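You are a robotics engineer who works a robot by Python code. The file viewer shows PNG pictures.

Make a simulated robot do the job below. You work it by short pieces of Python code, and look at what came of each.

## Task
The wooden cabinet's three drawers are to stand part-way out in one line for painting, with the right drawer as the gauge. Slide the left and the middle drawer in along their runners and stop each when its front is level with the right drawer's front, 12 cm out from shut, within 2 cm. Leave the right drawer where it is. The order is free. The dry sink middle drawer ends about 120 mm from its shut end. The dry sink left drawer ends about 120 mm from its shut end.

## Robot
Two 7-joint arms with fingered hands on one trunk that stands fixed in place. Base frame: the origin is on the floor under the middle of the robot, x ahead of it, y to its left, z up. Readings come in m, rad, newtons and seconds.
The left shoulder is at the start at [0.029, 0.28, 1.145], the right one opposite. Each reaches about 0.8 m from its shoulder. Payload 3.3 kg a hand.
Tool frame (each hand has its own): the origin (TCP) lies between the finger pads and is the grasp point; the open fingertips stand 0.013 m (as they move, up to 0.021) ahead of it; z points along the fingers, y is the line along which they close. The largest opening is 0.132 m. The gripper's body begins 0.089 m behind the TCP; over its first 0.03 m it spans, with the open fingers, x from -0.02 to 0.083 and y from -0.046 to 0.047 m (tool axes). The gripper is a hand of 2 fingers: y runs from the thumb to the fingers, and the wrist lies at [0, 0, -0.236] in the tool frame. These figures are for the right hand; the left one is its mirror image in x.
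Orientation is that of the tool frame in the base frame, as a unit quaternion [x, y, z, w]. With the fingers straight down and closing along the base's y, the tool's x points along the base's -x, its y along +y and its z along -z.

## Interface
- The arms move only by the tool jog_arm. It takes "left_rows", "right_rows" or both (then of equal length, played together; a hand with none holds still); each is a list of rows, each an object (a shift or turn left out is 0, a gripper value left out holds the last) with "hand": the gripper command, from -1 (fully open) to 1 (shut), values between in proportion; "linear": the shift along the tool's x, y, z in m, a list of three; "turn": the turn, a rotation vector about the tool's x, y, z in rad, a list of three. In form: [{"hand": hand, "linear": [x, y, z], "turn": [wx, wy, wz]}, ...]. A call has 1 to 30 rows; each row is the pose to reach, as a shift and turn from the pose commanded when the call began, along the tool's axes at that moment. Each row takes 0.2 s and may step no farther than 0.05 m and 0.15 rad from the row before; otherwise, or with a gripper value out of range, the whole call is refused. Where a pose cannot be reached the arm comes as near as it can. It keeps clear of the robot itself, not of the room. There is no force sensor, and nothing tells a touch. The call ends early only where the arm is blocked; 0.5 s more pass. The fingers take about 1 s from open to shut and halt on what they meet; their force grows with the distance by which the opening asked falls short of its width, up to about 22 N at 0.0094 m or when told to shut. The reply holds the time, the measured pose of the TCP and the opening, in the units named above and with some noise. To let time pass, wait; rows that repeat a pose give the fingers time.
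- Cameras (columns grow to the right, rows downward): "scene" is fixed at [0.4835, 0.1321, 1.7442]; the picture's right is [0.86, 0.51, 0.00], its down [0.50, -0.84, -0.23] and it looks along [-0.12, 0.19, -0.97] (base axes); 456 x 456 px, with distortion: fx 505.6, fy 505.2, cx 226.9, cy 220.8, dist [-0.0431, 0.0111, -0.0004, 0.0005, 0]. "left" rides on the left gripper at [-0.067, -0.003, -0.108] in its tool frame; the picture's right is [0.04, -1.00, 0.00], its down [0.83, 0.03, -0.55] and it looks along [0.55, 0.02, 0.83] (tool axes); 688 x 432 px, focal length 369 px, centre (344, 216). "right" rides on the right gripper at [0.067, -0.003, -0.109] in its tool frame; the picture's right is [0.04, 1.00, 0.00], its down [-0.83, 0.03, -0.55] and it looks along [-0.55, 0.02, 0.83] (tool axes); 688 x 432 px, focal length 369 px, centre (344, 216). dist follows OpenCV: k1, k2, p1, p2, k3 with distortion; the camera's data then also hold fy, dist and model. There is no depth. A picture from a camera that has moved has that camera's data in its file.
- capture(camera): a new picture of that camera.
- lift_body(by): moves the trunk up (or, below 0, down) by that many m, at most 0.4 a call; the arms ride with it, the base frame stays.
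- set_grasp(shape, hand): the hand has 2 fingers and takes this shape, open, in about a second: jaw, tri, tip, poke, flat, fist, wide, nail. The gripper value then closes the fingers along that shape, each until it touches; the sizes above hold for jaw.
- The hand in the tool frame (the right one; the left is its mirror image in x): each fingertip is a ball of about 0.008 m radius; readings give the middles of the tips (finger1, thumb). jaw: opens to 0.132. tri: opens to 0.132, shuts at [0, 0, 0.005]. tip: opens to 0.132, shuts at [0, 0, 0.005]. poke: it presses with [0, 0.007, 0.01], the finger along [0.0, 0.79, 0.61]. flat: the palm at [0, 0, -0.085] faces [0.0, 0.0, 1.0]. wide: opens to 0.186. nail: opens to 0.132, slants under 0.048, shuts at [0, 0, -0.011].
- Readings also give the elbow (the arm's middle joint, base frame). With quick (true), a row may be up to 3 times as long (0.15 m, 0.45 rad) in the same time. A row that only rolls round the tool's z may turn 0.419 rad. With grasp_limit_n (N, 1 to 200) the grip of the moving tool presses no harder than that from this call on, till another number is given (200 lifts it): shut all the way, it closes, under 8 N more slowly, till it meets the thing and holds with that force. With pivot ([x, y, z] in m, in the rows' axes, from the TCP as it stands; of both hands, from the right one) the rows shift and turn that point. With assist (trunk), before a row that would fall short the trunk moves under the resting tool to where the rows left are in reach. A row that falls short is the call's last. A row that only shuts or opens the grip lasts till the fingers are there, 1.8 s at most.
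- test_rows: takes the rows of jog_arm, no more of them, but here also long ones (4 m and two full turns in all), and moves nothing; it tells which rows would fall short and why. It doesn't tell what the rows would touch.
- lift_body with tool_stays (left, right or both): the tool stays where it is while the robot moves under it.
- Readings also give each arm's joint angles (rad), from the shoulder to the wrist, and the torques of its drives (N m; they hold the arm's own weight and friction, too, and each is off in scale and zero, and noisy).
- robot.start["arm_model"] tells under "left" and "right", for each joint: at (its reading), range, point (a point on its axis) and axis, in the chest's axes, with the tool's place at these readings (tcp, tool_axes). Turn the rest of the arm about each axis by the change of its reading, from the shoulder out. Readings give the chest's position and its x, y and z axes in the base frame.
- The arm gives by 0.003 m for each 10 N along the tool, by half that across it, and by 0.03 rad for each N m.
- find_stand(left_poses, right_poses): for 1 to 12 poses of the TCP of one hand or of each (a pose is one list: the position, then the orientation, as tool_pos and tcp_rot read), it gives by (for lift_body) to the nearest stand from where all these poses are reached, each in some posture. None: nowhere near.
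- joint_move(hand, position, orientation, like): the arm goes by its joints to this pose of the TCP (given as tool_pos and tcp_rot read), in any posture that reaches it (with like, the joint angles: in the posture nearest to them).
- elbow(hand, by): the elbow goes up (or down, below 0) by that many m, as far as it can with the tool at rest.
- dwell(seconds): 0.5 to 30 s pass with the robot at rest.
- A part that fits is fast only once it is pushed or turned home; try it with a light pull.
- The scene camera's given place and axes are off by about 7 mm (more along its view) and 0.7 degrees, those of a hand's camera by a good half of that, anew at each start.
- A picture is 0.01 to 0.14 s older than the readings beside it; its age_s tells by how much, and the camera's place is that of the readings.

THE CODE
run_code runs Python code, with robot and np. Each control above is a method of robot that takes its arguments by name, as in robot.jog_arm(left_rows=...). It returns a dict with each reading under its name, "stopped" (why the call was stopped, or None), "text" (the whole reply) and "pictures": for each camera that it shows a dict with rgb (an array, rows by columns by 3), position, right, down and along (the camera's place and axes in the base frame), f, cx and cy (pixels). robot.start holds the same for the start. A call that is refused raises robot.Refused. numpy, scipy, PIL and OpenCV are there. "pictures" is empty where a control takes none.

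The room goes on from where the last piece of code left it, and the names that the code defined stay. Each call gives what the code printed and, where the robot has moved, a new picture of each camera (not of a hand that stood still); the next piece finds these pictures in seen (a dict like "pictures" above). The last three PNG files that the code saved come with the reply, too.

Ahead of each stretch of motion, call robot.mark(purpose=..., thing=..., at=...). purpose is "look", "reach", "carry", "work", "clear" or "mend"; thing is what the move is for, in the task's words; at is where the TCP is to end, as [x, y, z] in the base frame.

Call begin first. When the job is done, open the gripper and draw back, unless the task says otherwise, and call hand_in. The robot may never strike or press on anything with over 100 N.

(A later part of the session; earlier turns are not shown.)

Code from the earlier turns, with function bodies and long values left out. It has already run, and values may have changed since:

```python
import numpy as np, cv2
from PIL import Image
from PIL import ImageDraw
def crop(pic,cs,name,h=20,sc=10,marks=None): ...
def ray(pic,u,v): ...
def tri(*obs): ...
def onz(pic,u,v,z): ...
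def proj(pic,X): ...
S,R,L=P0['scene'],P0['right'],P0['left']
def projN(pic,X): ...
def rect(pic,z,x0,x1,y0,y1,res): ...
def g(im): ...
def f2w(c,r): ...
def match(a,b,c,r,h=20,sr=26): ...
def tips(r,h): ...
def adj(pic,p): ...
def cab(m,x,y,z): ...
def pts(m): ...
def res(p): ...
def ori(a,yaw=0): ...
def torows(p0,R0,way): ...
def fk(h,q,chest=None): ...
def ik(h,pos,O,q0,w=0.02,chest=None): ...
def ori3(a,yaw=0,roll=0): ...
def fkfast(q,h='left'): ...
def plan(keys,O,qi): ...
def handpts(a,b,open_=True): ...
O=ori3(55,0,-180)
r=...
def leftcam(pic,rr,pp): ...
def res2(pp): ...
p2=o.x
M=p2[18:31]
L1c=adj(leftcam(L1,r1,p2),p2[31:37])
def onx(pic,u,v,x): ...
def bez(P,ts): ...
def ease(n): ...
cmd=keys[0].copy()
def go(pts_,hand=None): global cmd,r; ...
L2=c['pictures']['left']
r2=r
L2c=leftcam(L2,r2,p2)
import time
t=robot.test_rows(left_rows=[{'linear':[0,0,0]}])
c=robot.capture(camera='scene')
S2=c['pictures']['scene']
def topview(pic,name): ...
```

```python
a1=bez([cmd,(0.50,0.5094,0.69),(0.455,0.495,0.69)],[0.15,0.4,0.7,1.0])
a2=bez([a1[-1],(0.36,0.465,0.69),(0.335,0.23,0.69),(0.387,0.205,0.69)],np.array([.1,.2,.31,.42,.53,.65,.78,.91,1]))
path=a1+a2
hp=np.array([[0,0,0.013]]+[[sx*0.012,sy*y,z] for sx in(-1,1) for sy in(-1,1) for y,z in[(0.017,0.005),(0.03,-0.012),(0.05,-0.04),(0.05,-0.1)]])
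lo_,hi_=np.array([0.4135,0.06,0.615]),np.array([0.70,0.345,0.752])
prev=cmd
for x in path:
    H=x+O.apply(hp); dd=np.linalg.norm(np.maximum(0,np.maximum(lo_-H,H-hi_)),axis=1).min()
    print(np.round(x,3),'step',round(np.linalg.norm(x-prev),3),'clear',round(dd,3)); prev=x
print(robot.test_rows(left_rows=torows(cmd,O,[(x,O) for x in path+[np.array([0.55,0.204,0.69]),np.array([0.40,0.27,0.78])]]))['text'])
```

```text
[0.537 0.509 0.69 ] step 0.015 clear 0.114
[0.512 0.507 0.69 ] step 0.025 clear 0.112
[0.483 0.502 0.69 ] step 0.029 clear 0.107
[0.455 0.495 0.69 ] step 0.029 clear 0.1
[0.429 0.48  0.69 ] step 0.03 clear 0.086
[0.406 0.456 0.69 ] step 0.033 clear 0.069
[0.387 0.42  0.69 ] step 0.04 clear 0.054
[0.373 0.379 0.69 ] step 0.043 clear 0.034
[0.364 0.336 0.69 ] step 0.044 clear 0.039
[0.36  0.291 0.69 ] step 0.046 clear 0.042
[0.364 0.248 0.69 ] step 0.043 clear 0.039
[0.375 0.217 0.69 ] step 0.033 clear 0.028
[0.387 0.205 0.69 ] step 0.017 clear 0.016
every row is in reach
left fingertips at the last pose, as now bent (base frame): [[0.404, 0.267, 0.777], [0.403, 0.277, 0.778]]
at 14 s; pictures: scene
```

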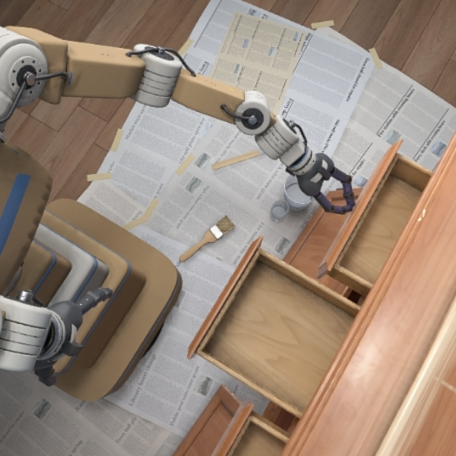

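```python
robot.mark(purpose='reach',thing='middle drawer',at=[0.387,0.205,0.69])
go(path)
assert r['stopped'] is None and np.linalg.norm(np.array(r['left_tool_pos'])-cmd)<0.006
robot.mark(purpose='work',thing='middle drawer',at=[0.5502,0.204,0.69])
go(bez([cmd,(0.5502,0.204,0.69)],ease(18)))
C=topview(robot.capture(camera='scene')['pictures']['scene'],'top.png')
R2=robot.capture(camera='right')['pictures']['right']; Image.fromarray(R2['rgb']).resize((1376,864),Image.LANCZOS).save('r2.png')
```

```text
17.1 None [0.3856, 0.2044, 0.6889] [0.888, -0.001, 0.46, 0.0] 0.0 [[0.0005, 0.003, 0.0051], [0.0003, -0.0068, 0.0037]] [-0.361, 0.019, -0.384, 1.909, 0.429, -0.522, -1.693] [1.48, -0.17, -0.15, 5.77, -0.18, 0.64, 0.02] [0.0107, 0.0003, 1.1478]
21.2 None [0.5488, 0.2046, 0.6885] [0.888, -0.001, 0.46, 0.0] 0.0 [[0.0005, 0.003, 0.0051], [0.0003, -0.0068, 0.0037]] [0.173, -0.047, -0.269, 1.401, 0.271, -0.581, -1.573] [10.27, -1.92, 0.05, 6.33, -0.01, 1.14, -0.05] [0.011, 0.0003, 1.1476]
at 21 s; pictures: scene, left, top.png, r2.png
```

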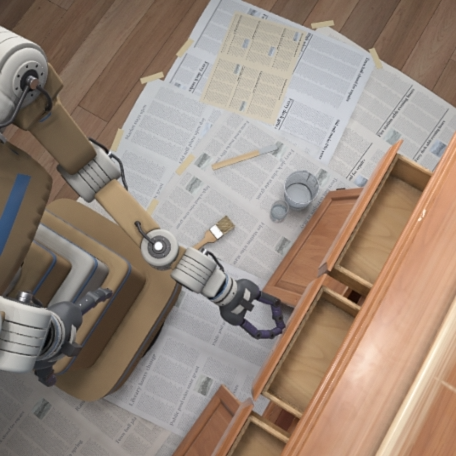

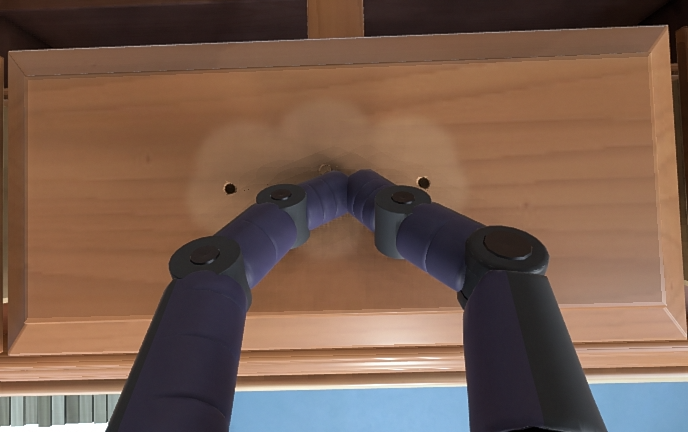

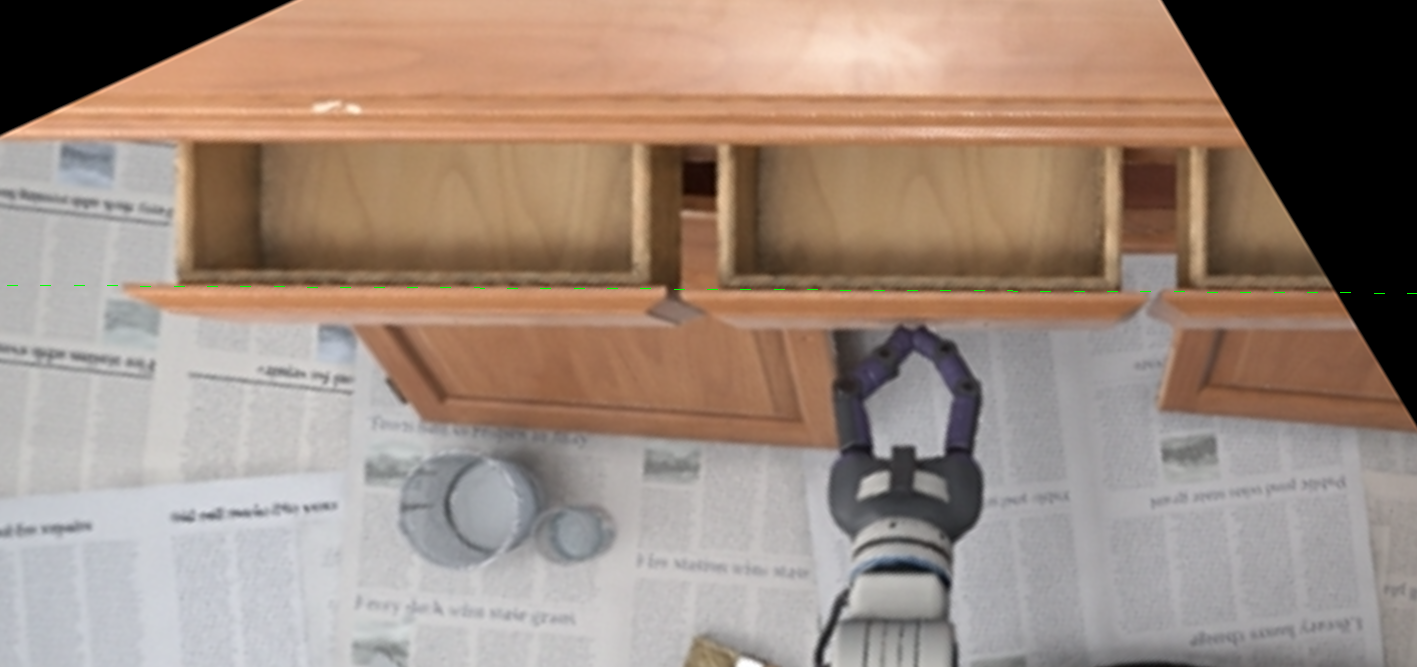

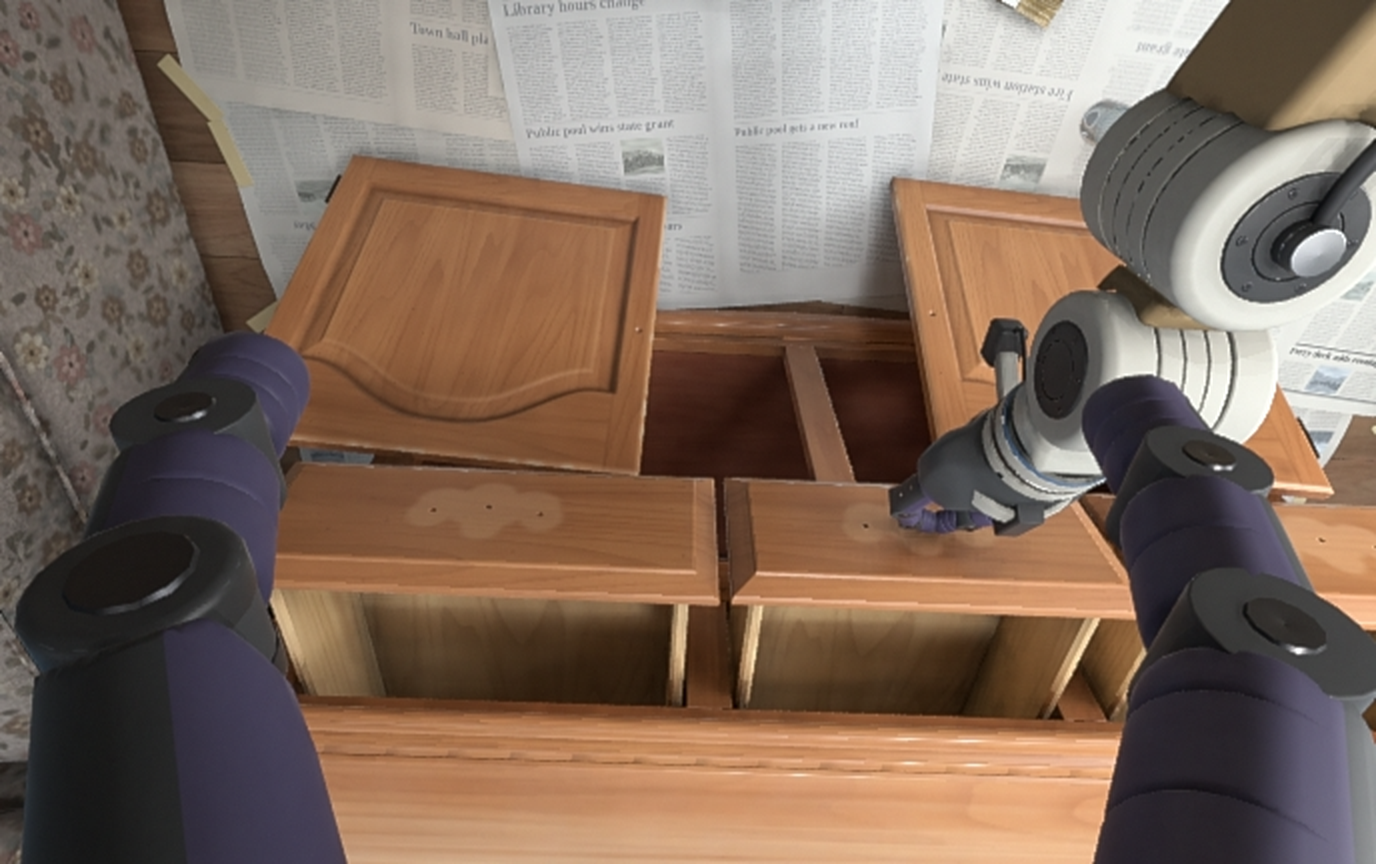

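```python
robot.mark(purpose='clear',thing='middle drawer',at=[0.42,0.245,0.74])
pp=bez([cmd,(0.48,0.205,0.70),(0.42,0.245,0.74)],ease(8))
rows=torows(cmd,O,[(x,O,1 if i<2 else -1) for i,x in enumerate(pp)])
r=robot.jog_arm(left_rows=rows); cmd=pp[-1]; print(r['stopped'],r['left_tool_pos'],r['left_grip_width'])
time.sleep(2)
S3=robot.capture(camera='scene')['pictures']['scene']; C=topview(S3,'top.png')
crop(S3,[(250,402),(322,275),(399,144)],'c1.png')
```

```text
None [0.4207, 0.2458, 0.7401] 0.1299
at 23 s; pictures: scene, left, top.png, c1.png
```

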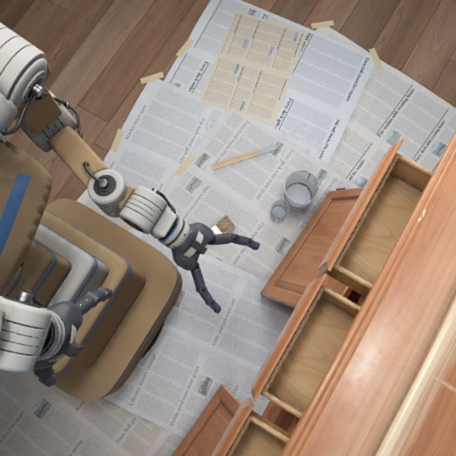

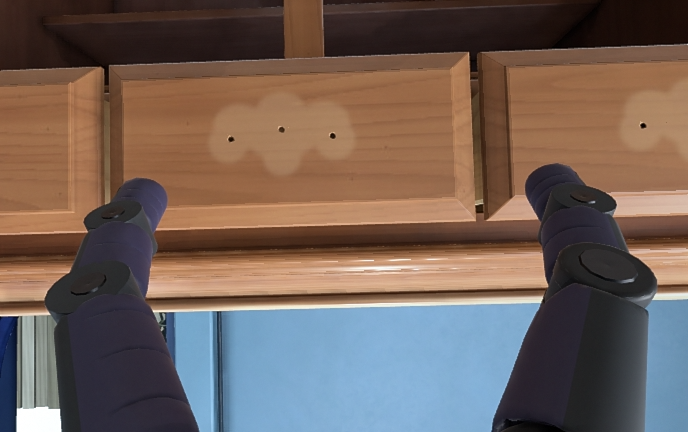

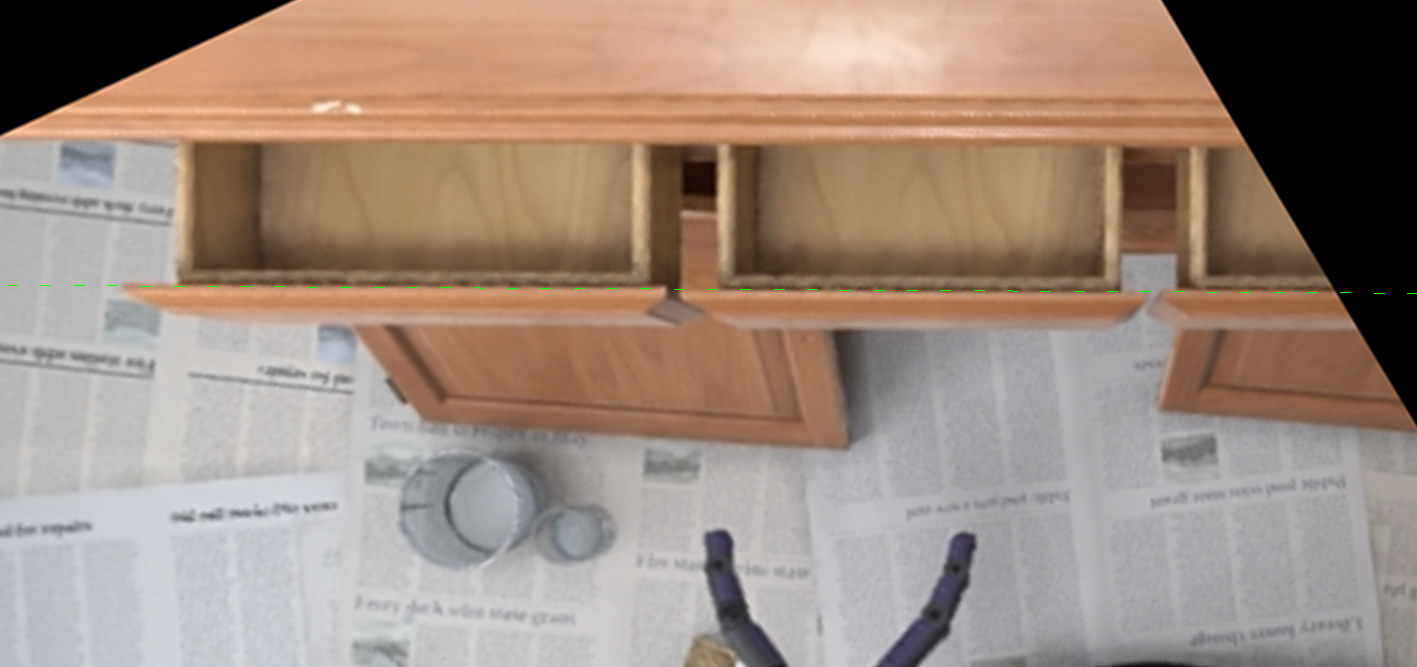

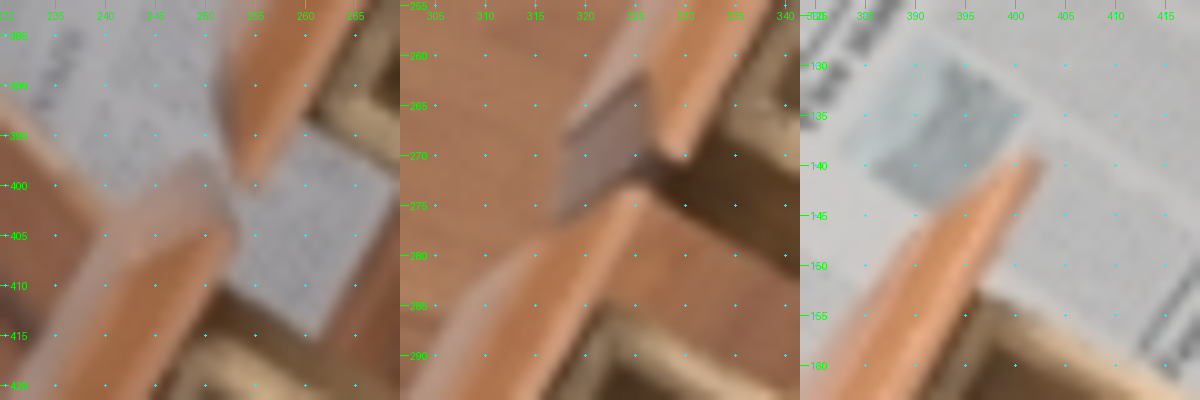

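Request:
hand_in()

```text
Handed in.
```

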